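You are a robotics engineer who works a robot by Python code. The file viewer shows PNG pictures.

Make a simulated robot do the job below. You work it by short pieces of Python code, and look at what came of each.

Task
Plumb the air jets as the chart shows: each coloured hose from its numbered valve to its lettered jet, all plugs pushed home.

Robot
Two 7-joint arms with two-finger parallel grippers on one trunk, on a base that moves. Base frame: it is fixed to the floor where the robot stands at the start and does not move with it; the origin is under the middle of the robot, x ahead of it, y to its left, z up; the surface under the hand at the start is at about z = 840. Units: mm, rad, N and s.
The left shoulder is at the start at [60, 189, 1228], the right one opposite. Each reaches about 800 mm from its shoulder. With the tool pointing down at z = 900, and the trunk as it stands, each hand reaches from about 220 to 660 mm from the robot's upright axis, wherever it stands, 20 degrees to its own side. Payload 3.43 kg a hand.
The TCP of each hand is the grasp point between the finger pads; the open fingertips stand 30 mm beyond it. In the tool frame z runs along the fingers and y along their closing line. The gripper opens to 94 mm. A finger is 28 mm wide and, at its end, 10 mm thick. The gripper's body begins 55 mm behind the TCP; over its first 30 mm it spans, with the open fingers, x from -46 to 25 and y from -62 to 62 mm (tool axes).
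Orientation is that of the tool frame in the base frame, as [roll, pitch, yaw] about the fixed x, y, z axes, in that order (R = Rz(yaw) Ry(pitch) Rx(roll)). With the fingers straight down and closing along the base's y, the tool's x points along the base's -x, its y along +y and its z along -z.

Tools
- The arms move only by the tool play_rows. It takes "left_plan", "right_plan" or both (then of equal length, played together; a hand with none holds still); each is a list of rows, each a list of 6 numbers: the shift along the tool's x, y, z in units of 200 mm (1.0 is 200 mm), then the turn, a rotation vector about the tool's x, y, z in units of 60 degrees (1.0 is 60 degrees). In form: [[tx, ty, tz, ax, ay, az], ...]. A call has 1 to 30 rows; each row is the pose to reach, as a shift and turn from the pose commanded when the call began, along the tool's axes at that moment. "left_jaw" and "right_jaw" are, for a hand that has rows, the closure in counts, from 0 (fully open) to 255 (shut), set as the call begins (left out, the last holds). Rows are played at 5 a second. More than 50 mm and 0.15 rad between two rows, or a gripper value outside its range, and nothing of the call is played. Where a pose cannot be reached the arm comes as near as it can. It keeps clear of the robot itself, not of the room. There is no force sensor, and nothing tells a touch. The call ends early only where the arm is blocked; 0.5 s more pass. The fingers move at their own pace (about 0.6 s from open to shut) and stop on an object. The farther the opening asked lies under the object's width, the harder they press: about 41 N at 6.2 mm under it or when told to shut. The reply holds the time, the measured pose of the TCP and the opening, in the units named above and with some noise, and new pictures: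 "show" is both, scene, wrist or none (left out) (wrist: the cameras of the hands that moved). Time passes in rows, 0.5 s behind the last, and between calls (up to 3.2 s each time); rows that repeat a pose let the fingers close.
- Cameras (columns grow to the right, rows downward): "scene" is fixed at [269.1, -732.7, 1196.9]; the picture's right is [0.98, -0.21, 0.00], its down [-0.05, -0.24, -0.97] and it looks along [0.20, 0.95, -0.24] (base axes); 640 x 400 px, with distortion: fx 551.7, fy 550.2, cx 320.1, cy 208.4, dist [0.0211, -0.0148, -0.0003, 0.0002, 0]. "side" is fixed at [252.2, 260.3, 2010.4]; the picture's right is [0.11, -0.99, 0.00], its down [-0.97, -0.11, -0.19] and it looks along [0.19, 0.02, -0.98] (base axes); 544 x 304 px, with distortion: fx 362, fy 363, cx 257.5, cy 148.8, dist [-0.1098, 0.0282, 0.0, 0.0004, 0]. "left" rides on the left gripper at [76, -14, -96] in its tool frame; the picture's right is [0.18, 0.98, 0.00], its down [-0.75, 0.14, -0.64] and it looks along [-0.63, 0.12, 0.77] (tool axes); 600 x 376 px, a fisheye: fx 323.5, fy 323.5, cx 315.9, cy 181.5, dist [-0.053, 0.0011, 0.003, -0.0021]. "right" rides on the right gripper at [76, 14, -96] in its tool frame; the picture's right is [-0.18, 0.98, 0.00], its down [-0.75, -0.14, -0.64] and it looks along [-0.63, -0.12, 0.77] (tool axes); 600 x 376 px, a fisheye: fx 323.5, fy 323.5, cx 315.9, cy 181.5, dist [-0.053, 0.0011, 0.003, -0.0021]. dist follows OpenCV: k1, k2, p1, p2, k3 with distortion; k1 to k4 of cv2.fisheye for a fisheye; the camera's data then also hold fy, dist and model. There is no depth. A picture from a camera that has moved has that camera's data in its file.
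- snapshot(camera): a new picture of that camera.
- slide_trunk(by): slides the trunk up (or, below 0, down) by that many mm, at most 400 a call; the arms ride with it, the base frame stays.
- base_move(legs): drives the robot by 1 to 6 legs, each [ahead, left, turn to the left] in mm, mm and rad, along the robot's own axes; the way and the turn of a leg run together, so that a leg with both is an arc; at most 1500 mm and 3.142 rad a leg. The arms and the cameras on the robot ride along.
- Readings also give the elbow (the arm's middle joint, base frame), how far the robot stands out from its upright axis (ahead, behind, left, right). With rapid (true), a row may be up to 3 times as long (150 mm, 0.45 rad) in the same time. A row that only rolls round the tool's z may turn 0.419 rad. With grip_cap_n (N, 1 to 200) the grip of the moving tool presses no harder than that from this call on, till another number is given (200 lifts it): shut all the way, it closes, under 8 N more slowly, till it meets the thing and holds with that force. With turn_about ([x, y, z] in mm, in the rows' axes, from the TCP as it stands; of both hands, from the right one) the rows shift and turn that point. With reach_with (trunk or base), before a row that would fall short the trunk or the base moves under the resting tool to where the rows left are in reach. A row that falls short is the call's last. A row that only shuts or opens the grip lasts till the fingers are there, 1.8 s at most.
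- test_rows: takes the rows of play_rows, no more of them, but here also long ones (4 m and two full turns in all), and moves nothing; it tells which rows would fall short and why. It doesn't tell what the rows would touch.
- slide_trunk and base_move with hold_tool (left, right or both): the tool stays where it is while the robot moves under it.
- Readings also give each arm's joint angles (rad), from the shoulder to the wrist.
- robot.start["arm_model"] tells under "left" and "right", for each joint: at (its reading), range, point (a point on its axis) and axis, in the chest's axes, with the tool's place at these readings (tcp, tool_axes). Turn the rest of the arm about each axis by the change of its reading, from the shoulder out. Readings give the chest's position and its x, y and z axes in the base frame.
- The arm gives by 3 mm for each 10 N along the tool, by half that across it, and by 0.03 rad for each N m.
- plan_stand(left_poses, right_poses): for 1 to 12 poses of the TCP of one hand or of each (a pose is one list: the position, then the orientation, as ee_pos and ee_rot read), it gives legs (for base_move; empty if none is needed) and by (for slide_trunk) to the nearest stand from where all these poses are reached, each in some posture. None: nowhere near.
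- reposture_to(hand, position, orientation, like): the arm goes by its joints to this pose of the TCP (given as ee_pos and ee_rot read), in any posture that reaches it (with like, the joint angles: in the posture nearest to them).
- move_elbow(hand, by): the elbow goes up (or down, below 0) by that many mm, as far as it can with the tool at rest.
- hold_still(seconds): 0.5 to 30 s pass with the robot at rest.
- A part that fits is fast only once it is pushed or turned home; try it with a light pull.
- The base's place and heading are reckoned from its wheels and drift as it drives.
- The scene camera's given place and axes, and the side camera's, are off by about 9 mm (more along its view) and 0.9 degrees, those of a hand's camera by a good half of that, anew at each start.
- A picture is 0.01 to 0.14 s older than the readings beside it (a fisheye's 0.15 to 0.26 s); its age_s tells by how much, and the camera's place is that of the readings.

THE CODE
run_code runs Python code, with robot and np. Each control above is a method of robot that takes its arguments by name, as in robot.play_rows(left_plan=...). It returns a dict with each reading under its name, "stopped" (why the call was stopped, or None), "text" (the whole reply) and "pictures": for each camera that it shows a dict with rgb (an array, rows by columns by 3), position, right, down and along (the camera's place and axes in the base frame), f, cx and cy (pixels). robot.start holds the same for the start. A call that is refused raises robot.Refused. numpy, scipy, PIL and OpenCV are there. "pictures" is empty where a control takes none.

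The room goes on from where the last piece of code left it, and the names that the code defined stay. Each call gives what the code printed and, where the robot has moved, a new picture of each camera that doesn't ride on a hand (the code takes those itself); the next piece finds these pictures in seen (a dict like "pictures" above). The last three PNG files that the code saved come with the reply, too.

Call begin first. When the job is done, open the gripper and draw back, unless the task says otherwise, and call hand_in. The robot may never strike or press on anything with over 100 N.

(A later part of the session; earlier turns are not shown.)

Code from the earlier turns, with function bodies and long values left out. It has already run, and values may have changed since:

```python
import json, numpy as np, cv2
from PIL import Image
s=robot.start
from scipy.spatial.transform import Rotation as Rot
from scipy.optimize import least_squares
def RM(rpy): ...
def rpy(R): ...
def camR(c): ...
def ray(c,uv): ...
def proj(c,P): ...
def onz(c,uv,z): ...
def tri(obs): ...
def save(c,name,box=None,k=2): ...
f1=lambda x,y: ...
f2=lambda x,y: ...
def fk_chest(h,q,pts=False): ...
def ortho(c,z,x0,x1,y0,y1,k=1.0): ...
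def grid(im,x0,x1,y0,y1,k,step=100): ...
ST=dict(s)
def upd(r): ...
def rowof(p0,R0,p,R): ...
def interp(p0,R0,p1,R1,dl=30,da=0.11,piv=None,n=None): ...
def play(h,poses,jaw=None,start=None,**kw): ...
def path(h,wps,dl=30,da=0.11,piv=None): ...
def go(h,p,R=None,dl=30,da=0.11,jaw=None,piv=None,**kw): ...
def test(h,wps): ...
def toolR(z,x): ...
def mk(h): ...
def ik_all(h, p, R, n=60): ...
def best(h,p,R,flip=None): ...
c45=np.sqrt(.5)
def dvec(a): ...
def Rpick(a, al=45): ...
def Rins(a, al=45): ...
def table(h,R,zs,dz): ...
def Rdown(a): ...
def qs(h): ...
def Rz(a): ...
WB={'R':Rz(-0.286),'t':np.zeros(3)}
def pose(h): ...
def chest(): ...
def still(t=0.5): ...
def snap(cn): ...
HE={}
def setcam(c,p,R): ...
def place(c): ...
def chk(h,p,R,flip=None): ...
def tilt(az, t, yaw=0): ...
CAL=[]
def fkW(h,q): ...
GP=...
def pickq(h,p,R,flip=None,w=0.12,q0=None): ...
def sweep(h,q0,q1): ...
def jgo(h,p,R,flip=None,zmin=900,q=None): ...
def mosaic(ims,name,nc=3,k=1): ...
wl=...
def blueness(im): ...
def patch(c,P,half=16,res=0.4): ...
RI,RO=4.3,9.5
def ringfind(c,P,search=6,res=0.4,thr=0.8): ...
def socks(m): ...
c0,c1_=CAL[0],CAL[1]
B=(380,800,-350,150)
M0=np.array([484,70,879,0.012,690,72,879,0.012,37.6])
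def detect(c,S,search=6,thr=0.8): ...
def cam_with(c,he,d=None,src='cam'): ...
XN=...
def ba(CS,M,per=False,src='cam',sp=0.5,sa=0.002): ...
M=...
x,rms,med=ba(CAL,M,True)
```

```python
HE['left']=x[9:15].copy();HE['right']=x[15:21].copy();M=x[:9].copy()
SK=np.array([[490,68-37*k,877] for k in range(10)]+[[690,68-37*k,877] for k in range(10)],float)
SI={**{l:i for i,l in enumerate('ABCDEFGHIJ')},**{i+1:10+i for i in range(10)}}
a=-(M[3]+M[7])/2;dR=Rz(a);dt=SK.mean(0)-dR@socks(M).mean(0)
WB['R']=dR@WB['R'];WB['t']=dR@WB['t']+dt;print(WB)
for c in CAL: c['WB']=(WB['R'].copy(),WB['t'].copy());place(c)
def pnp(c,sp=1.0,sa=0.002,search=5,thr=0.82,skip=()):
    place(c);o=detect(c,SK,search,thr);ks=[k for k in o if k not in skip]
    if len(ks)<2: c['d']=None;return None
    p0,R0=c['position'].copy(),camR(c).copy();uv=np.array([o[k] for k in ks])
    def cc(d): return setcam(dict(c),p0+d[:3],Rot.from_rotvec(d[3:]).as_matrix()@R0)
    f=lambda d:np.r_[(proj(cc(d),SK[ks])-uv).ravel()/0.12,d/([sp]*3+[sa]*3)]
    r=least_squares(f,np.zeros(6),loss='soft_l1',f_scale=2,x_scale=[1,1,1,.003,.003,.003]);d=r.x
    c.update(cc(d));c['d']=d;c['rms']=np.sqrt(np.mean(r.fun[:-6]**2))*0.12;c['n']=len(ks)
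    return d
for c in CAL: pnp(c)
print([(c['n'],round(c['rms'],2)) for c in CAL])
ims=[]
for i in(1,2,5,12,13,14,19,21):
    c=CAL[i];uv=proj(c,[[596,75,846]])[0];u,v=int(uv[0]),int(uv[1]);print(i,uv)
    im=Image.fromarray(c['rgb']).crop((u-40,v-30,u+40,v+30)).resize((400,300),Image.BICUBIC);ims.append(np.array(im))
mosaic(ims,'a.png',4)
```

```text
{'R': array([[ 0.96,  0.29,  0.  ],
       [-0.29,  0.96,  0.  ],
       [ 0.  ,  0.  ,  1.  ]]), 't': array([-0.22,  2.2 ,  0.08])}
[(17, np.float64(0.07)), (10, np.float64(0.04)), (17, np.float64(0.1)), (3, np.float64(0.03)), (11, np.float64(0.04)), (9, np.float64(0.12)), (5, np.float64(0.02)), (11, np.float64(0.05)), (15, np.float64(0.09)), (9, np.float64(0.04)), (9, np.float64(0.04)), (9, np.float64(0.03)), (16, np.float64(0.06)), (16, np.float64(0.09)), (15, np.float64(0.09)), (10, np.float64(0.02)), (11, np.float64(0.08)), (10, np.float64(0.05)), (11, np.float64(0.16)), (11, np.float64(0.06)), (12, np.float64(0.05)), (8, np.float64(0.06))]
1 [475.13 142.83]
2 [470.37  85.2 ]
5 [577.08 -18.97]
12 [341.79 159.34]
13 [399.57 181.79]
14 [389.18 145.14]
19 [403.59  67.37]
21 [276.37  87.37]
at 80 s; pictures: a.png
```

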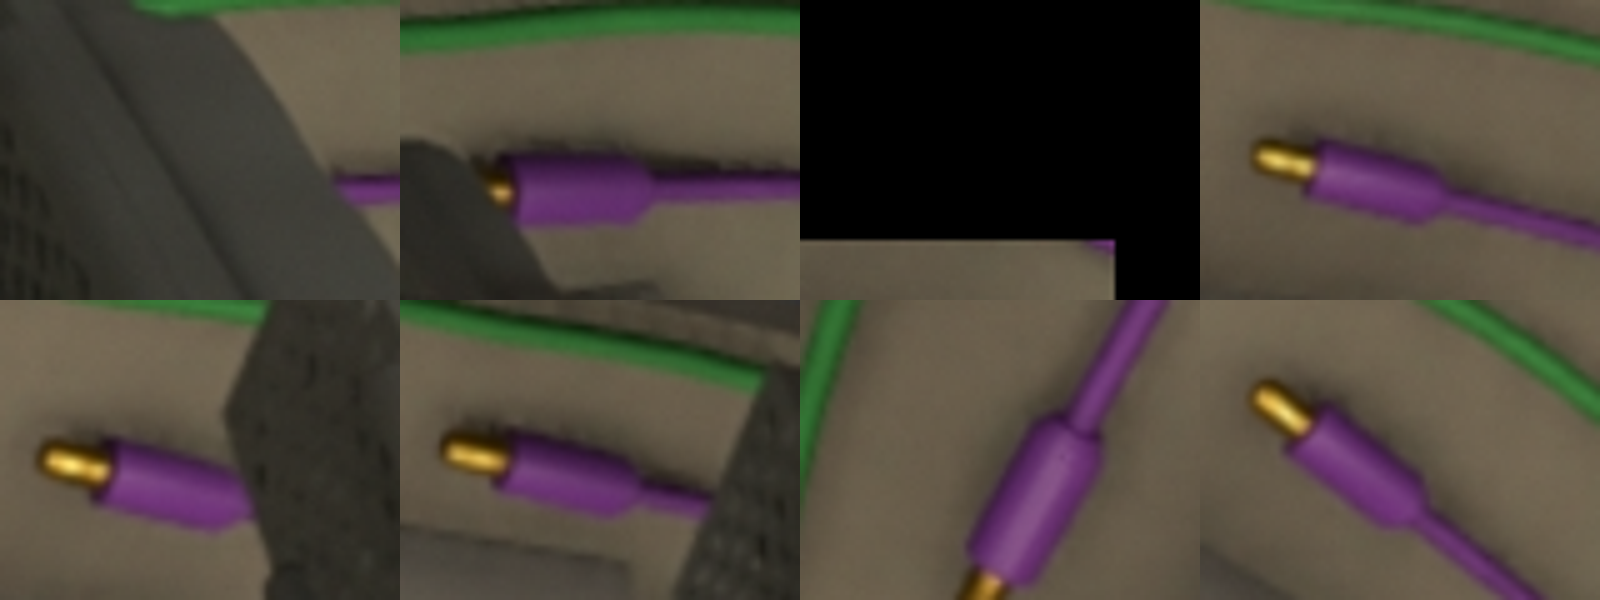

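```python
PG=dict(rb=7.0,Lb=27.0,Lc=4.0,rt=3.5,Lt=14.0,rh=3.0)
ANG=np.linspace(0,2*np.pi,20,endpoint=False)
def rings(P,d,prof):
    d=d/np.linalg.norm(d);a=np.cross(d,[0.3,0.5,0.81]);a/=np.linalg.norm(a);b=np.cross(d,a)
    C=np.cos(ANG)[:,None]*a+np.sin(ANG)[:,None]*b
    return np.concatenate([P+d*s_+C*r_ for s_,r_ in prof])
def parts(P,d,g=None):
    g=g or PG;rt,Lt=g['rt'],g['Lt']
    return [rings(P,d,[(0,g['rb']),(-g['Lb'],g['rb']),(-g['Lb']-g['Lc'],g['rh'])]),
            rings(P,d,[(0,rt)]+[(Lt-rt+rt*np.sin(t),rt*np.cos(t)+1e-3) for t in np.linspace(0,np.pi/2,5)]),
            rings(P,d,[(-g['Lb']-g['Lc'],g['rh']),(-g['Lb']-g['Lc']-12,g['rh'])])]
def hulls(c,P,d,g=None): return [cv2.convexHull(proj(c,q).astype(np.float32)).reshape(-1,2).astype(float) for q in parts(P,d,g)]
def sdf(H,X):
    E=np.roll(H,-1,0)-H;L=np.linalg.norm(E,axis=1);k=L>1e-4;N=np.c_[E[k,1],-E[k,0]]/L[k,None];H=H[k]
    if ((H.mean(0)-H[0])@N[0])>0:N=-N
    return (X@N.T-(H*N).sum(1)).max(1)
def crop(c,ctr,half=(40,30),k=5,polys=(),pts=(),cols=((0,255,255),(255,255,0),(0,255,255),(255,0,255),(255,0,255))):
    u,v=int(ctr[0])-half[0],int(ctr[1])-half[1]
    im=np.array(Image.fromarray(c['rgb']).crop((u,v,u+2*half[0],v+2*half[1])).resize((2*half[0]*k,2*half[1]*k),Image.BICUBIC))
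    T=lambda q:np.round(((np.array(q)-[u,v]+.5)*k-.5)*16).astype(np.int32)
    for i,H in enumerate(polys): cv2.polylines(im,[T(H)],True,cols[i%len(cols)],1,cv2.LINE_AA,4)
    for q in pts: cv2.circle(im,tuple(int(z) for z in T(q)),32,(255,0,0),-1,cv2.LINE_AA,4)
    return im
def chroma(f):
    f=f.astype(float)+6;s_=f.sum(-1,keepdims=True);return np.concatenate([f/s_,0.06*np.log(s_)],-1)
def mkview(c,P,d,g=None,mask=None,mg=5):
    Hs=hulls(c,P,d,g);A=np.concatenate(Hs[:2]);lo=np.maximum(np.floor(A.min(0)-mg-2),0).astype(int);hi=np.minimum(np.ceil(A.max(0)+mg+2),[c['rgb'].shape[1]-1,c['rgb'].shape[0]-1]).astype(int)
    U,V=np.meshgrid(np.arange(lo[0],hi[0]+1),np.arange(lo[1],hi[1]+1));X=np.c_[U.ravel(),V.ravel()]
    k=np.minimum(sdf(Hs[0],X),sdf(Hs[1],X))<mg
    if mask is not None:k&=mask[X[:,1],X[:,0]]
    X=X[k];return c,X,chroma(c['rgb'][X[:,1],X[:,0]])
def resid(view,P,d,g=None,w=0.8):
    c,X,F=view;Hs=hulls(c,P,d,g);b,t,h_=[1/(1+np.exp(np.clip(sdf(H,X)/(w*0.55),-30,30))) for H in Hs]
    if (c['position']-P)@d>0: b=np.maximum(b,h_)*(1-t)
    else: b=np.maximum(b,h_);t=t*(1-b)
    A=np.c_[b,t,1-b-t];co=np.linalg.lstsq(A,F,rcond=None)[0];return (A@co-F).ravel()*50
def dirv(az,el): return np.array([np.cos(el)*np.cos(az),np.cos(el)*np.sin(az),np.sin(el)])
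cs=[CAL[i] for i in(12,14,21,19)]
f=lambda i,x,y:np.array(proj(CAL[i],[[596,75,846]])[0].astype(int))-[40,30]+(np.array([x,y])+.5)/5-.5
tip=tri([(CAL[12],f(12,53,155)),(CAL[14],f(14,42,150)),(CAL[21],f(21,55,88)),(CAL[13],f(13,40,158))]);print(tip)
rear=tri([(CAL[12],f(12,245,200)),(CAL[14],f(14,240,193)),(CAL[21],f(21,220,212)),(CAL[19],f(19,283,125))]);print(rear)
d=tip[0]-rear[0];d/=np.linalg.norm(d);P=tip[0]-14*d
keys=['rb','Lb','Lc','rt','Lt'];x=np.r_[P,np.arctan2(d[1],d[0]),0,[PG[k] for k in keys]]
for it in range(2):
    g={**PG,**dict(zip(keys,x[5:]))};vs=[mkview(c,x[:3],dirv(*x[3:5]),g) for c in cs]
    x=least_squares(lambda x:np.concatenate([resid(v,x[:3],dirv(*x[3:5]),{**PG,**dict(zip(keys,x[5:]))}) for v in vs]),x,diff_step=None,jac='3-point',x_scale=[1,1,1,.05,.05,1,1,1,1,1],max_nfev=25).x if False else x
def lm(f,x,st,n=12):
    x=np.array(x,float);st=np.array(st,float);r=f(x);lam=1e-3
    for it in range(n):
        J=np.array([(f(x+st*e)-f(x-st*e))/2 for e in np.eye(len(x))]).T;H=J.T@J;g=J.T@r
        for k in range(6):
            dx=-np.linalg.solve(H+lam*np.diag(np.diag(H))+1e-9*np.eye(len(x)),g);r2=f(x+dx*st)
            if r2@r2<r@r: break
            lam*=6
        else: break
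        x=x+dx*st;r=r2;lam/=4
        if abs(dx).max()<0.1:break
    return x,np.sqrt(np.mean(r**2))
for it in range(2):
    g={**PG,**dict(zip(keys,x[5:]))};vs=[mkview(c,x[:3],dirv(*x[3:5]),g) for c in cs]
    x,e=lm(lambda x:np.concatenate([resid(v,x[:3],dirv(*x[3:5]),{**PG,**dict(zip(keys,x[5:]))}) for v in vs]),x,[.15,.15,.15,.01,.01,.1,.15,.2,.1,.15]);print(x,e)
g={**PG,**dict(zip(keys,x[5:]))}
mosaic([crop(c,proj(c,x[:3]-8*dirv(*x[3:5]))[0],polys=hulls(c,x[:3],dirv(*x[3:5]),g)) for c in cs],'a.png',4)
```

```text
(array([599.62,  41.61, 849.67]), [array([-0.1, -0.2]), array([-0. , -0.1]), array([-0.1,  0.2]), array([0.2, 0.1])])
(array([604.82,  85.87, 848.62]), [array([ 0., -0.]), array([-0.7,  0.1]), array([-0. ,  0.8]), array([-0.9, -0.8])])
[601.89  54.93 847.91  -1.68  -0.     6.87  25.98   6.39   4.05  13.46] 0.6081875230845065
[601.89  54.92 847.91  -1.68  -0.     6.87  25.98   6.42   4.05  13.45] 0.6089538805219913
at 80 s; pictures: a.png
```

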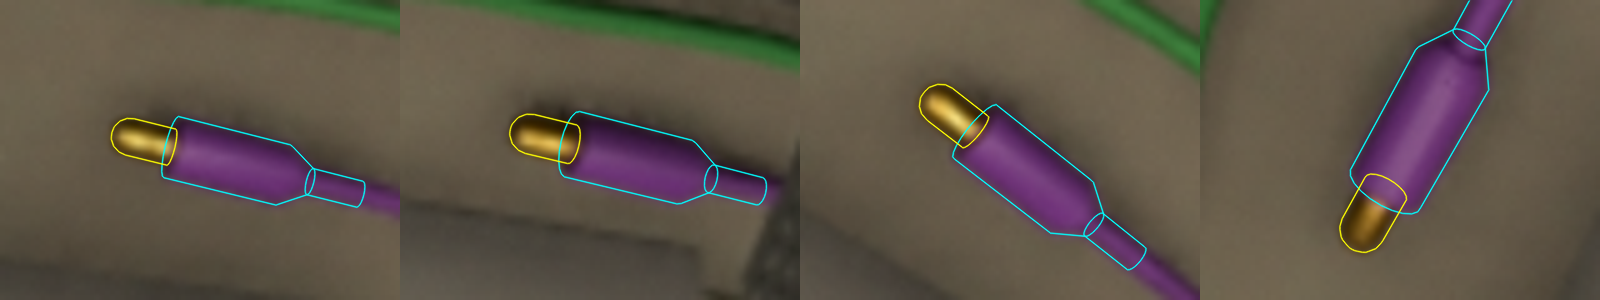

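```python
PG.update(rb=6.8,Lb=26.0,Lc=5.5,rt=3.9,Lt=13.5)
XT={}
for h in HE: XT[h]=(XN[h][0]+XN[h][1]@HE[h][:3],XN[h][1]@Rot.from_rotvec(HE[h][3:]).as_matrix());print(h,XT[h][0])
def toolof(c):
    t,R=XT[c['name']];Rt=camR(c)@R.T;return c['position']-Rt@t,Rt
def jawc(w): return int(np.clip(round(255*(1-w/94.)),0,255))
def grip(h,w,n=3,**kw):
    return upd(robot.play_rows(**{h+'_plan':[[0]*6]*n,h+'_jaw':jawc(w)},**kw))
jgo('left',(470,-60,945),Rins(0));grip('left',14)
print(pickq('right',(500,-230,975),tilt(90,30)))
jgo('right',(500,-330,1020),tilt(90,25));go('right',(500,-230,975),tilt(90,30));still(0.8)
cl=snap('left');cr=snap('right');print(pnp(cl),pnp(cr),cl.get('n'),cr.get('n'),ST['left_opening'])
p,R=toolof(cl);print(p,pose('left')[0])
def fing(w): return [np.array([[x,sg*y,z] for x,z in((-14,-20),(-14,30),(14,30),(14,-20))]) for sg in(-1,1) for y in(w/2,w/2+10)]
F=fing(ST['left_opening'])
mosaic([crop(c,proj(c,p+R@[0,0,10])[0],(110,90),4,polys=[proj(c,f@R.T+p) for f in F]) for c in(cl,cr)],'a.png',2)
mosaic([cl,cr],'b.png',2,1.3)
```

```text
left [ 72.41 -12.3  -91.28]
right [ 68.65  17.6  -89.28]
(array([ 0.24,  0.68,  0.29,  1.96, -2.13, -0.61,  0.37]), np.float64(0.6065420854747214))
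[-0.34  1.16  0.27 -0.   -0.   -0.  ] [-0.94 -0.57  0.46 -0.    0.    0.  ] 10 11 14.0
[469.79 -58.58 945.88] [469.96 -59.14 944.68]
at 90 s; pictures: scene, side, a.png, b.png
```

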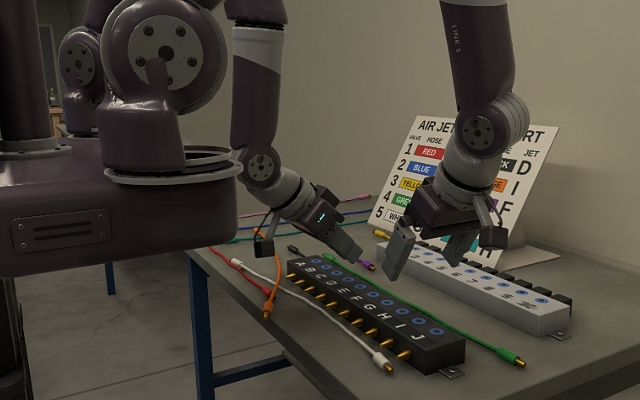

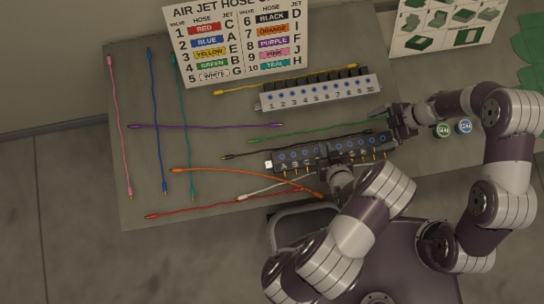

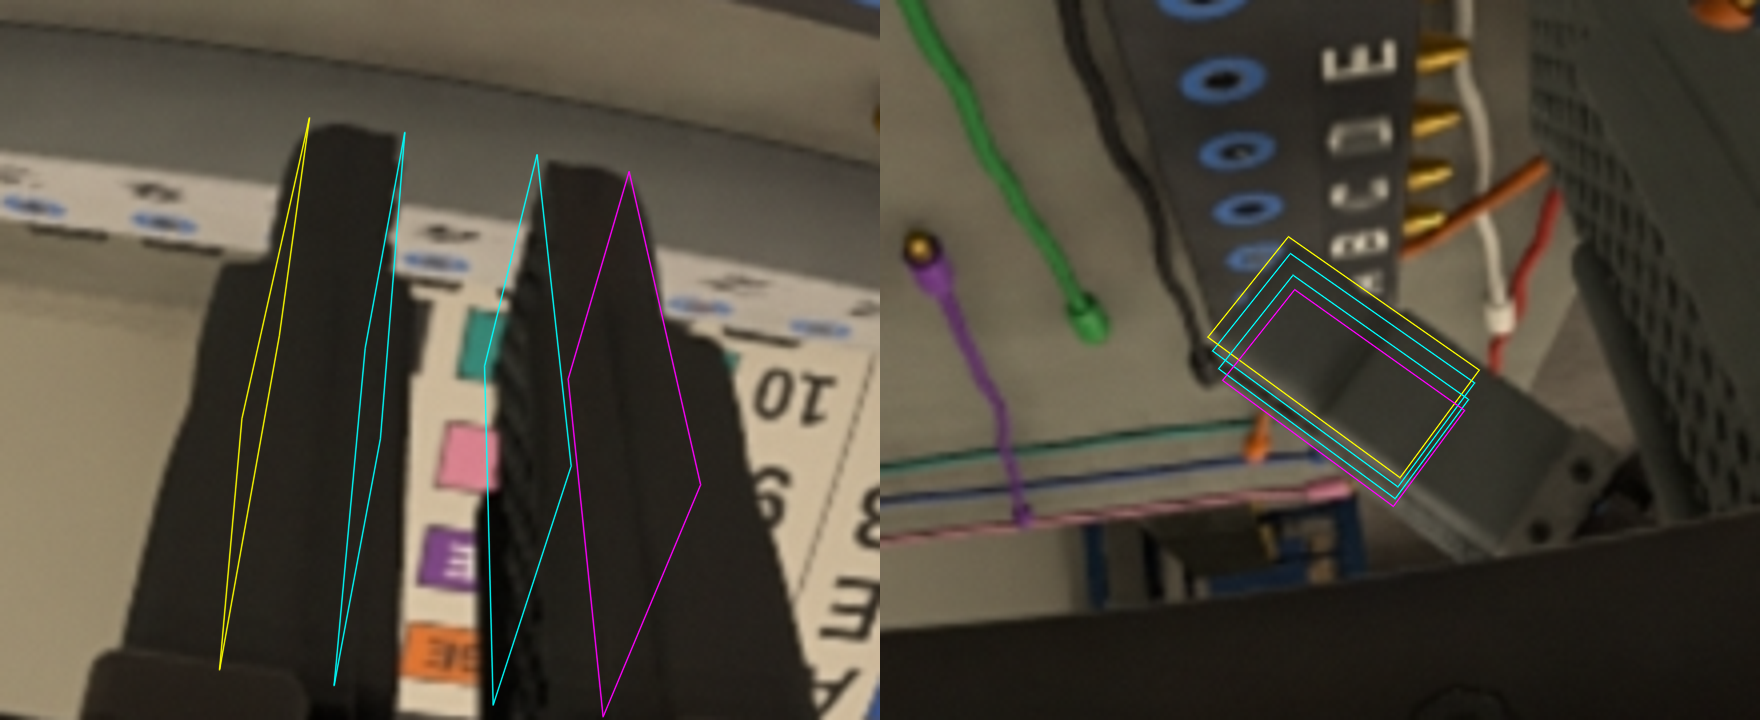

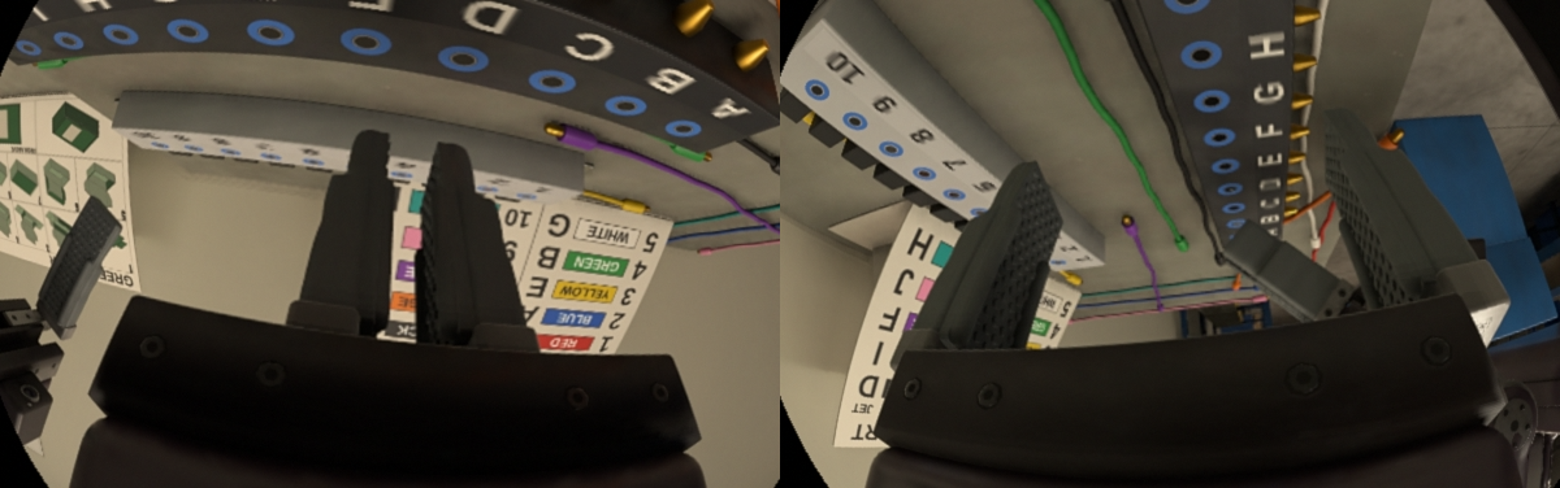

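```python
ZT=841.2;ZP=848.0
def findplug(c,xy,az,rad=25,daz=30,z=None):
    z=ZP if z is None else z
    H=rad+45;g=np.arange(-H,H+.1,1.);Y,X=np.meshgrid(g,g)
    uv=proj(c,np.c_[xy[0]+X.ravel(),xy[1]+Y.ravel(),np.full(X.size,z)]).astype(np.float32).reshape(*X.shape,2)
    im=cv2.remap(c['rgb'],uv[...,0],uv[...,1],cv2.INTER_LINEAR,borderMode=cv2.BORDER_REPLICATE);F=chroma(im).astype(np.float32)
    best_=(-9,)
    gt=np.arange(-44,44.1,1.);Yt,Xt=np.meshgrid(gt,gt)
    for a in np.radians(np.arange(az-daz,az+daz+.1,4)):
        s_=Xt*np.cos(a)+Yt*np.sin(a);t=abs(-Xt*np.sin(a)+Yt*np.cos(a))
        body=(s_<-2)&(s_>-26)&(t<5.5);tip=(s_>3)&(s_<12)&(t<3);bg=((s_>-40)&(s_<20)&(t>9)&(t<13))|((s_>16)&(s_<21)&(t<13))|((s_>4)&(s_<21)&(t>6)&(t<13))|((s_<-33)&(s_>-42)&(t>5)&(t<13))
        mean=lambda m_,A:np.stack([cv2.matchTemplate(np.ascontiguousarray(A[...,k]),(m_/m_.sum()).astype(np.float32),cv2.TM_CCORR) for k in range(A.shape[-1])],-1)
        mb,mt,mg=mean(body,F),mean(tip,F),mean(bg,F);F2=(F**2).sum(-1,keepdims=True)
        vb=mean(body,F2)[...,0]-(mb**2).sum(-1);vg=mean(bg,F2)[...,0]-(mg**2).sum(-1)
        br=np.clip((mt-mg)@np.array([.6,.1,-.8,0]),0,None)
        sc_=np.sqrt(np.linalg.norm(mb-mg,axis=-1)*br)*np.minimum(np.linalg.norm(mb-mt,axis=-1)/0.06,1)/np.sqrt(np.maximum(vb+vg,0)+0.02**2)
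        i,j=np.unravel_index(np.argmax(sc_),sc_.shape)
        if sc_[i,j]>best_[0]:best_=(sc_[i,j],np.array([xy[0]+g[i+44],xy[1]+g[j+44],z]),a)
    return best_
def fit_table(c,P,a,mask=None):
    x=np.array([P[0],P[1],a])
    for it in range(2):
        v=mkview(c,np.r_[x[:2],P[2]],dirv(x[2],0),mask=mask)
        x,e=lm(lambda x:resid(v,np.r_[x[:2],P[2]],dirv(x[2],0)),x,[.15,.15,.01])
    return np.r_[x[:2],P[2]],np.degrees(x[2]),e
def showplug(c,P,d,half=(70,50),k=4): return crop(c,proj(c,P-8*d)[0],half,k,polys=hulls(c,P,d))
CORN=np.array([-14,0,30.])
def grasp_pose(P,az,al=45,s0=21.3,dz=0.0):
    R=Rpick(az,al);q=np.r_[P[:2],0]-s0*dvec(az);q[2]=P[2]-6.8+dz;return q-R@CORN,R
def fine(h,p,R,n=3,tol=0.35,jaw=None):
    for i in range(n):
        pm,Rm=pose(h)
        if np.linalg.norm(pm-p)<tol and Rot.from_matrix(Rm.T@R).magnitude()<0.004: break
        play(h,interp(pm,Rm,p,R,8,0.04)+[(p,R)],jaw)
    return pose(h)[0]-p
go('right',(480,-380,1080),tilt(90,20))
go('left',(470,0,1020));grip('left',36,1)
P0=np.array([601.9,54.9,ZP]);pg,Rg=grasp_pose(P0,-96)
print(pg,pickq('left',pg,Rg),pickq('left',pg+[0,0,70],Rg,True),qs('left'))
jgo('left',pg+[0,0,90],Rg,True);still(.5)
c=snap('left');print(pnp(c));b=findplug(c,P0,-96);print(b);P,az,e=fit_table(c,b[1],b[2]);print(P,az,e)
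mosaic([c,showplug(c,P,dvec(az))],'a.png',2,1.3)
```

```text
[605.31  87.34 872.31] (array([ 0.23,  1.09,  0.79,  0.67, -2.29, -1.1 , -2.5 ]), np.float64(0.4978245816595219)) (array([ 0.23,  0.89,  0.69,  0.96, -2.29, -1.1 , -2.5 ]), np.float64(0.49774733710326746)) [-0.69  0.17  0.86  2.15  0.67 -0.82  0.04]
[ 0.03  0.38  0.94 -0.    0.   -0.  ]
(np.float64(5.794359390951394), array([601.9,  55.9, 848. ]), np.float64(-1.710422666954443))
[601.99  54.96 848.  ] -96.59185280073672 0.6556770302484308
at 98 s; pictures: scene, side, a.png
```

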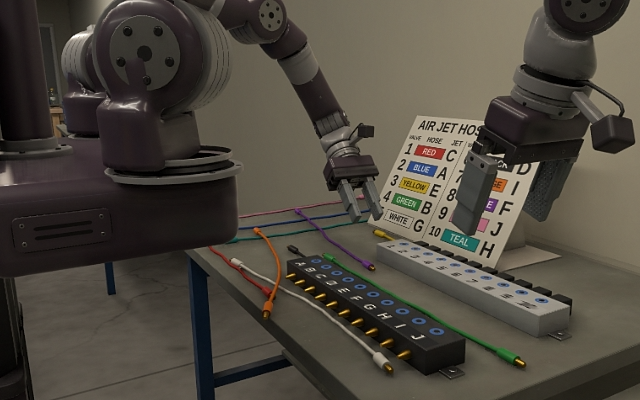

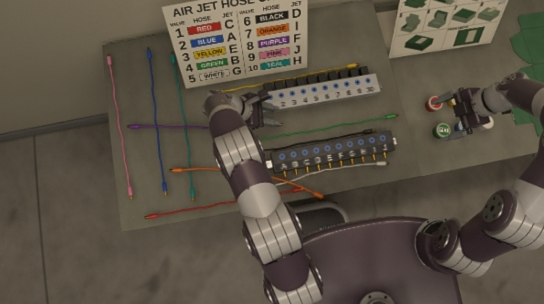

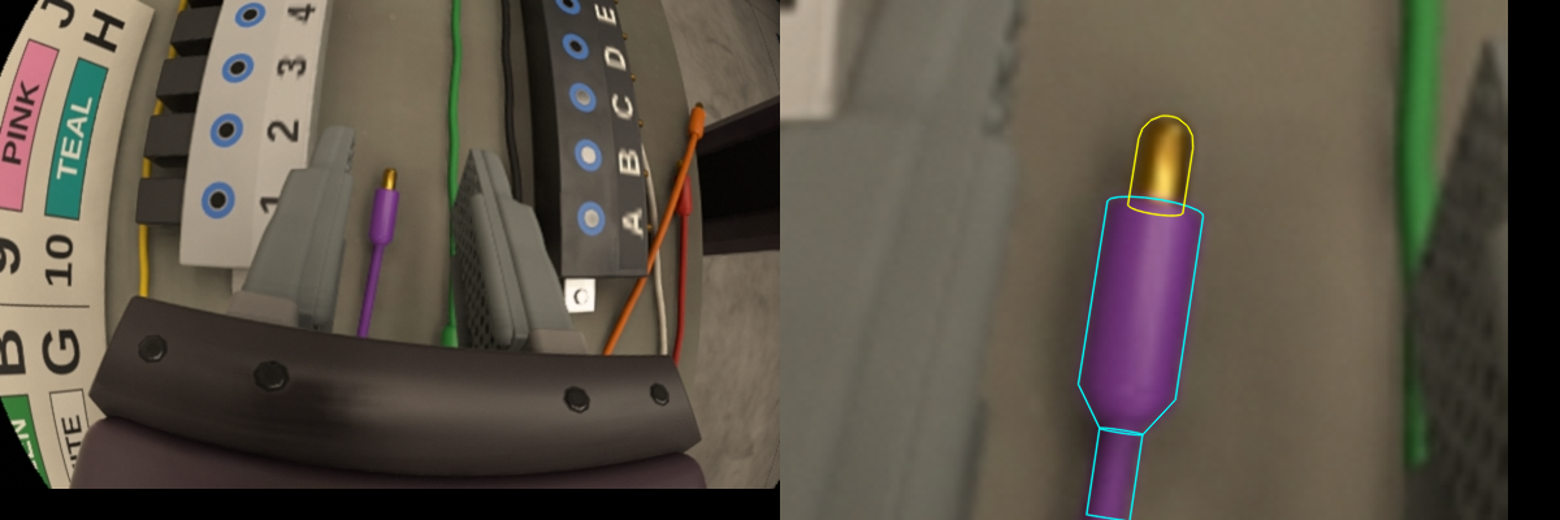

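```python
grip('left',28,1)
pg,Rg=grasp_pose(P,az)
go('left',pg+[0,0,15],Rg,dl=20);print(fine('left',pg+[0,0,8],Rg))
c=snap('left');print('pnp',pnp(c));pt,Rt=toolof(c);print('tool by cam',pt-pose('left')[0])
P2,az2,e=fit_table(c,P,np.radians(az));print(P2,az2,e)
def nudge(h,dW,rotW=None,n=2,jaw=None,**kw):
    p,R=pose(h);R1=R if rotW is None else Rot.from_rotvec(rotW).as_matrix()@R
    return play(h,interp(p,R,p+np.array(dW,float),R1,n=n),jaw,**kw)
for dz in(-4,-2,-1,-1,-1,-1):
    nudge('left',[0,0,dz]);print(dz,pose('left')[0]-pg,Rot.from_matrix(pose('left')[1]@Rg.T).as_rotvec()*1000,qs('left'))
c2=snap('left')
mosaic([showplug(c,P2,dvec(az2),(90,70)),showplug(c2,P2,dvec(az2),(90,70))],'a.png',2)
```

```text
[ 0.92 -1.43 -0.23]
pnp [ 0.08  1.21  0.6  -0.    0.    0.  ]
tool by cam [-1.2   1.23  0.96]
[602.08  54.96 848.  ] -96.44658089825951 0.7217401780465398
-4 [ 0.54 -2.36  4.17] [-0.06 -3.97  1.66] [ 0.22  1.12  0.62  0.86 -2.27 -1.06 -2.56]
-2 [ 0.71 -1.78  2.17] [-0.06 -3.97  2.66] [ 0.22  1.12  0.62  0.86 -2.26 -1.06 -2.56]
-1 [-0.29 -2.01 -0.63] [-0.06 -3.97  2.66] [ 0.22  1.13  0.62  0.86 -2.26 -1.05 -2.56]
-1 [ 0.52 -1.73 -0.73] [-0.06 -3.97  2.66] [ 0.22  1.13  0.62  0.85 -2.26 -1.06 -2.56]
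-1 [ 0.67 -1.56 -1.13] [-0.06 -3.97  2.66] [ 0.22  1.13  0.62  0.85 -2.26 -1.06 -2.56]
-1 [ 0.67 -1.56 -1.23] [ 0.18 -1.87  0.54] [ 0.22  1.14  0.62  0.85 -2.26 -1.06 -2.56]
at 105 s; pictures: scene, side, a.png
```

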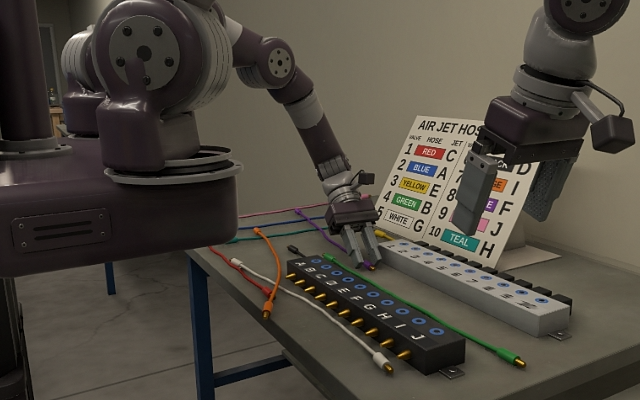

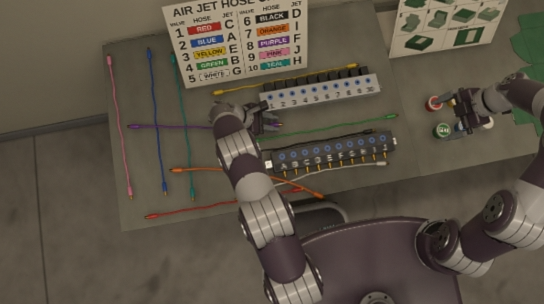

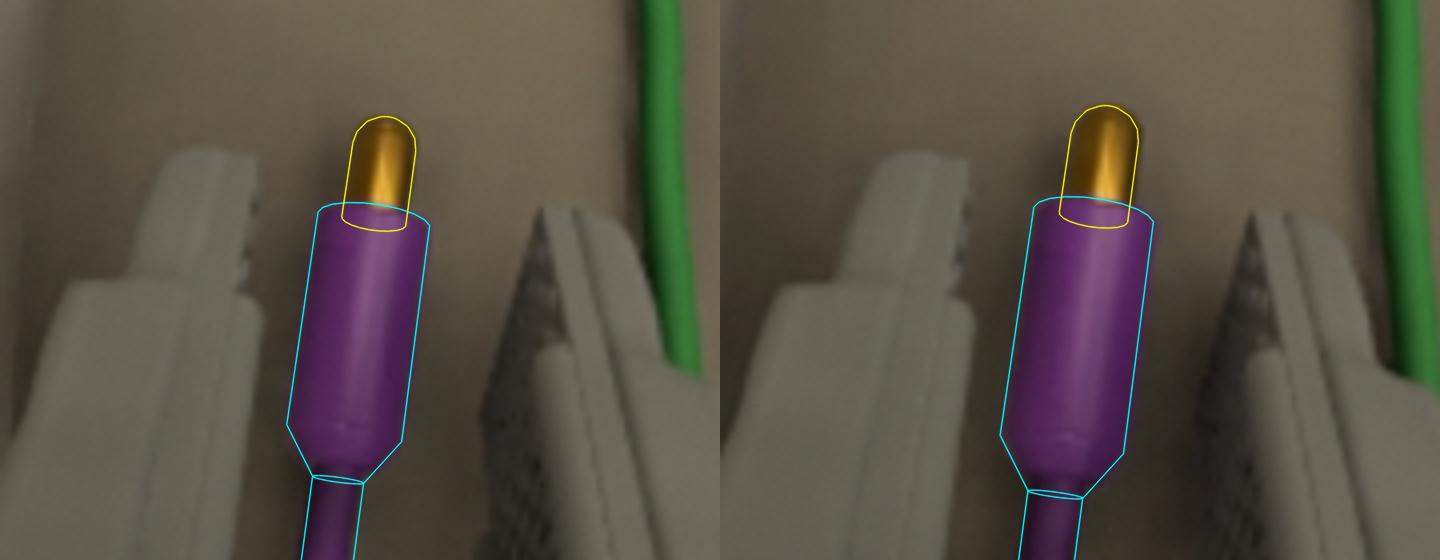

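```python
def plug_in_tool(c,P,d):
    p,R=toolof(c);return R.T@(P-p),R.T@d
nudge('left',[0,0,1.5]);print(pose('left')[0]-pg)
grip('left',0,3);print(ST['left_opening'],pose('left')[0]-pg)
c=snap('left');pnp(c);P3,az3,e=fit_table(c,P2,np.radians(az2));print(P3,az3,e);Pt,dt=plug_in_tool(c,P3,dvec(az3));print(Pt,dt)
i1=showplug(c,P3,dvec(az3),(90,70))
go('left',pose('left')[0]+[0,0,120],dl=15);still(.5);print(ST['left_opening'])
c=snap('left');p,R=toolof(c)
mosaic([i1,showplug(c,p+R@Pt,R@dt,(90,70))],'a.png',2)
```

```text
[ 0.7  -1.47 -1.13]
12.1 [-0.12 -1.43 -0.23]
[601.56  54.94 848.  ] -92.36660469471738 1.5269863523018492
[ 5.36  0.74 38.94] [ 0.7  -0.07  0.71]
12.1
at 110 s; pictures: scene, side, a.png
```

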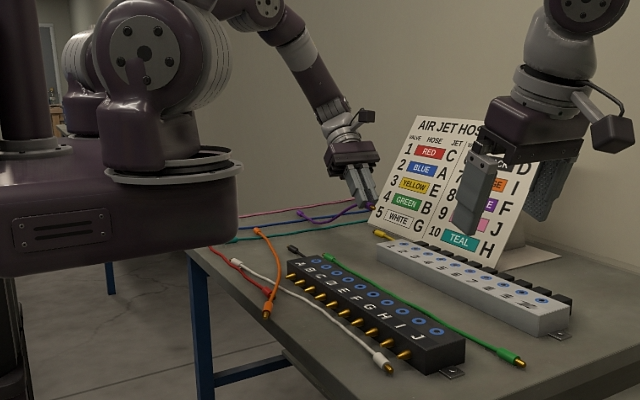

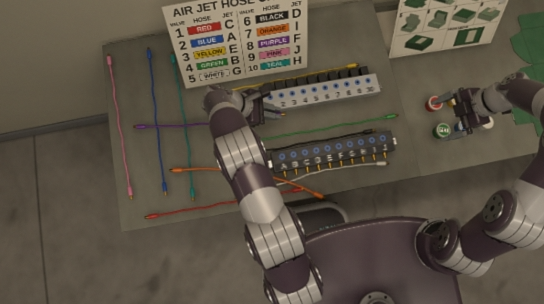

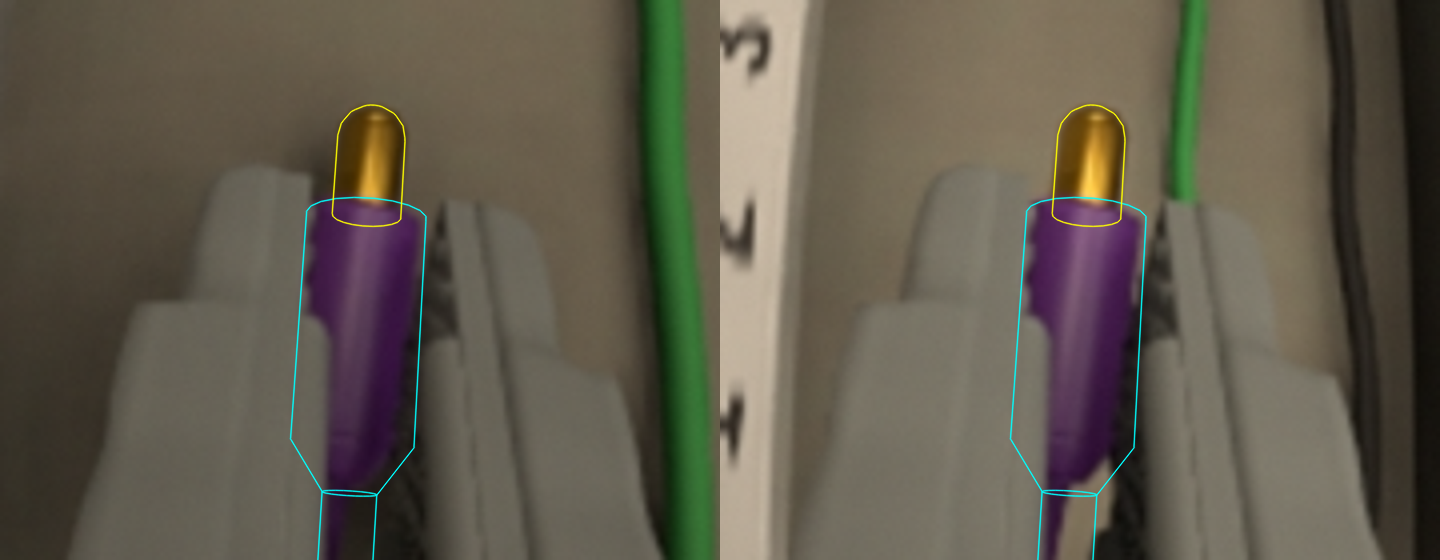

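```python
PT0=np.array([5.4,0,39.0]);DT0=np.array([c45,0,c45])
def tcp_for(P,R,Pt=PT0): return np.array(P,float)-R@Pt
def jpath(h,q1,n=None,q0=None):
    q0=qs(h) if q0 is None else q0
    return [fkW(h,q0+(q1-q0)*t) for t in np.linspace(0,1,n or 11)]
R1=Rins(0);p1=tcp_for((560,20,960),R1)
ps=path('left',[(p1,R1)],piv=PT0)
for p,R in ps[::3]: print(p+R@PT0,R[:,2],R@DT0,pickq('left',p,R,True))
print(test('left',ps)['text'])
```

```text
[600.09  52.42 967.33] [-0.07 -0.66 -0.75] [-0.17 -0.98 -0.07] (array([ 0.2 ,  0.68,  0.78,  1.02, -2.35, -1.09, -2.49]), np.float64(0.507491725660568))
[593.41  47.02 966.11] [-0.01 -0.5  -0.86] [-0.3  -0.91 -0.28] (array([ 0.11,  0.43,  1.02,  0.98, -2.46, -0.91, -2.59]), np.float64(0.4039245018918902))
[586.73  41.61 964.89] [ 0.09 -0.35 -0.93] [-0.38 -0.78 -0.5 ] (array([ 0.01,  0.25,  1.11,  1.11, -2.54, -0.67, -2.71]), np.float64(0.2889104171936925))
[580.05  36.21 963.67] [ 0.23 -0.21 -0.95] [-0.38 -0.6  -0.7 ] (array([-0.1 ,  0.11,  1.17,  1.27, -2.63, -0.38, -2.8 ]), np.float64(0.19775083130059334))
[573.36  30.81 962.44] [ 0.39 -0.1  -0.92] [-0.31 -0.4  -0.86] (array([-0.22,  0.47,  0.44,  1.98, -0.05, -0.16,  0.74]), np.float64(0.588178363463693))
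[566.68  25.4  961.22] [ 0.55 -0.02 -0.83] [-0.18 -0.19 -0.96] (array([-0.34,  0.45,  0.53,  2.06,  0.35, -0.49,  0.22]), np.float64(0.5007046937575548))
[560.  20. 960.] [ 0.71 -0.   -0.71] [ 0.  0. -1.] (array([-0.45,  0.35,  0.83,  1.98,  0.45, -0.8 ,  0.01]), np.float64(0.5883048994998021))
every row is in reach
at 110 s; pictures: scene, side
```

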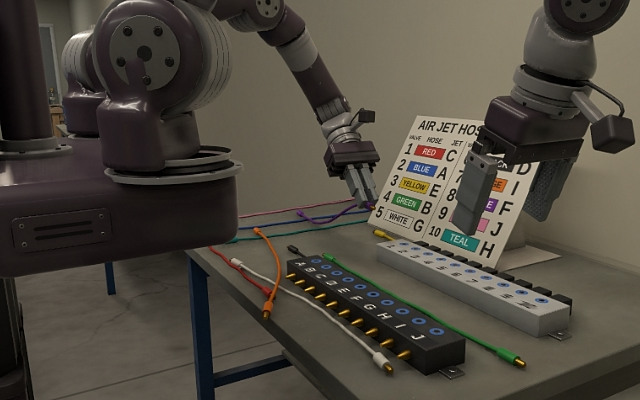

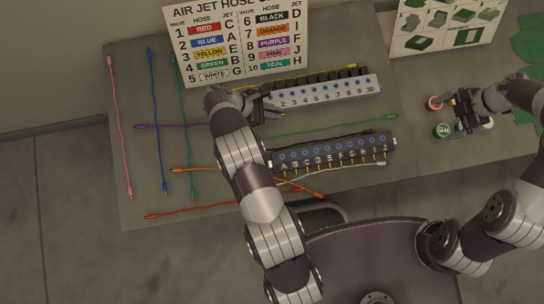

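```python
def swing(h,P1,R1,flip=True,piv=None,q1=None,verbose=False,da=0.09,dl=20):
    piv=PT0 if piv is None else piv
    p0,R0=pose(h);P0=p0+R0@piv;P1=np.array(P1,float);q0=qs(h)
    if q1 is None:
        q1,m=pickq(h,P1-R1@piv,R1,flip)
        if m<0.02: raise RuntimeError('no posture')
    Rs=[R for p,R in jpath(h,q1,13)];e0=Rot.from_matrix(R0@Rs[0].T).as_rotvec();e1=Rot.from_matrix(R1@Rs[-1].T).as_rotvec()
    wp=[]
    for i,R in enumerate(Rs):
        t=i/12;R=Rot.from_rotvec(e0*(1-t)+e1*t).as_matrix()@R;P=P0+(P1-P0)*t
        if i: wp.append((P-R@piv,R))
        if verbose and i%2==0: print(P,R[:,2],R@DT0,'low',(GP@R.T+P-R@piv)[:,2].min().round())
    return path(h,wp,dl,da,piv)
ps=swing('left',(560,20,960),R1,verbose=True);print(len(ps));t=test('left',ps[:30])['text'];print(t)
if 'every' in t:
    play('left',ps);still(1);print(qs('left'),ST['left_opening'])
    c=snap('left');p,R=toolof(c)
    mosaic([c,showplug(c,p+R@PT0,R@DT0,(70,47))],'a.png',2,1.3)
```

```text
[602.32  54.22 967.74] [-0.08 -0.7  -0.71] [-0.11 -0.99  0.  ] low 960.0
[595.27  48.52 966.45] [ 0.12 -0.84 -0.53] [ 0.46 -0.88  0.15] low 935.0
[588.21  42.81 965.16] [ 0.35 -0.84 -0.42] [ 0.87 -0.49  0.03] low 915.0
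[581.16  37.11 963.87] [ 0.56 -0.73 -0.39] [ 0.94 -0.07 -0.32] low 915.0
[574.11  31.41 962.58] [ 0.71 -0.53 -0.46] [ 0.68  0.19 -0.71] low 922.0
[567.05  25.7  961.29] [ 0.76 -0.28 -0.58] [ 0.28  0.2  -0.94] low 942.0
[560.  20. 960.] [ 0.71  0.   -0.71] [ 0.  0. -1.] low 960.0
56
every row is in reach
[-0.45  0.43  0.74  2.02  0.43 -0.84  0.03] 12.1
at 124 s; pictures: scene, side, a.png
```

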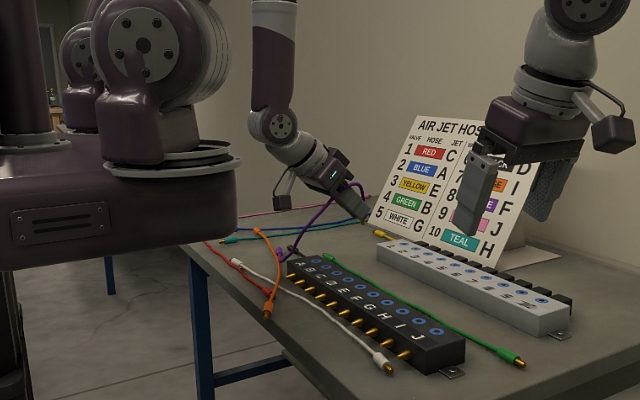

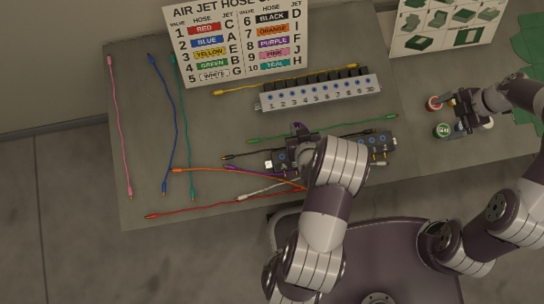

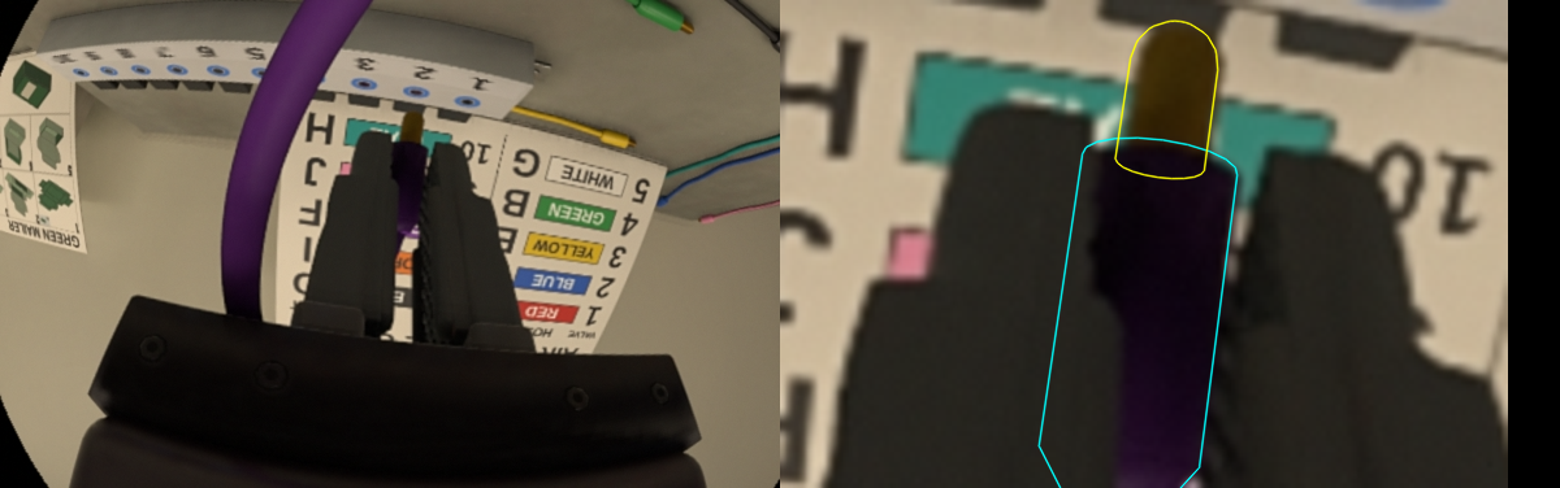

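```python
def fixcam(cn):
    c=snap(cn);return c
def calfix(cn,guess=None):
    c=snap(cn);c['name']=cn
    for se in(16,8,5):
        d=pnp(c,10,0.02,se,0.6)
        if d is None: return None
        Rw=Rz(-0.286);p=Rw.T@c['position'];R=Rw.T@camR(c)
        HE[cn]=np.r_[c['rawR'].T@(p-c['rawp']),Rot.from_matrix(c['rawR'].T@R).as_rotvec()]
        print(cn,c['n'],c['rms'],HE[cn])
for cn in('side','scene'):
    c=dict(s['pictures'][cn]);c['name']=cn;c['rawp']=np.array(c['position'],float);u,_,v=np.linalg.svd(camR(c));c['rawR']=u@v;c['WB']=(Rz(-0.286),np.zeros(3));place(c)
    ks=[0,9,10,19];uv=np.array([f2(768,626),f2(1171,552),f2(721,388),f2(1112,321)] if cn=='side' else [f1(498,483),f1(859,694),f1(762,432),f1(1175,601)])
    PP=np.r_[SK[ks],[[600.4,41.6,848]]];uv=np.r_[uv,[f2(770,497) if cn=='side' else f1(672,507)]]
    def f(x):
        HE[cn]=x;place(c);return np.r_[(proj(c,PP)-uv).ravel()/0.3,x[:3]/8,x[3:]/0.015]
    r=least_squares(f,np.zeros(6),x_scale=[1,1,1,.001,.001,.001]);HE[cn]=r.x;print(cn,r.x,r.fun)
MB=(330,1030,-420,680)
def topmap(name='m.png',k=1.15,B=MB,z=846):
    c=snap('side');Image.fromarray(grid(ortho(c,z,*B,k),*B,k)).save(name);return c
topmap()
jgo('right',(520,-220,1000),tilt(90,42));still(.5);cr=snap('right');save(cr,'a.png');save(snap('scene'),'b.png',(200,130,440,330),4)
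```

```text
side [ 1.62  0.88  4.9  -0.01  0.    0.01] [-0.13  0.12 -0.01  0.01 -0.5   0.19 -0.23  0.32  0.88 -0.63  0.2   0.11  0.61 -0.51  0.03  0.38]
scene [-9.84 -7.64 -8.58  0.01  0.    0.02] [-0.25 -0.4  -0.29 -0.22 -0.06 -0.61  0.27  0.16  0.3   1.03 -1.23 -0.95 -1.07  0.71  0.21  1.21]
at 133 s; pictures: scene, side, m.png, a.png, b.png
```

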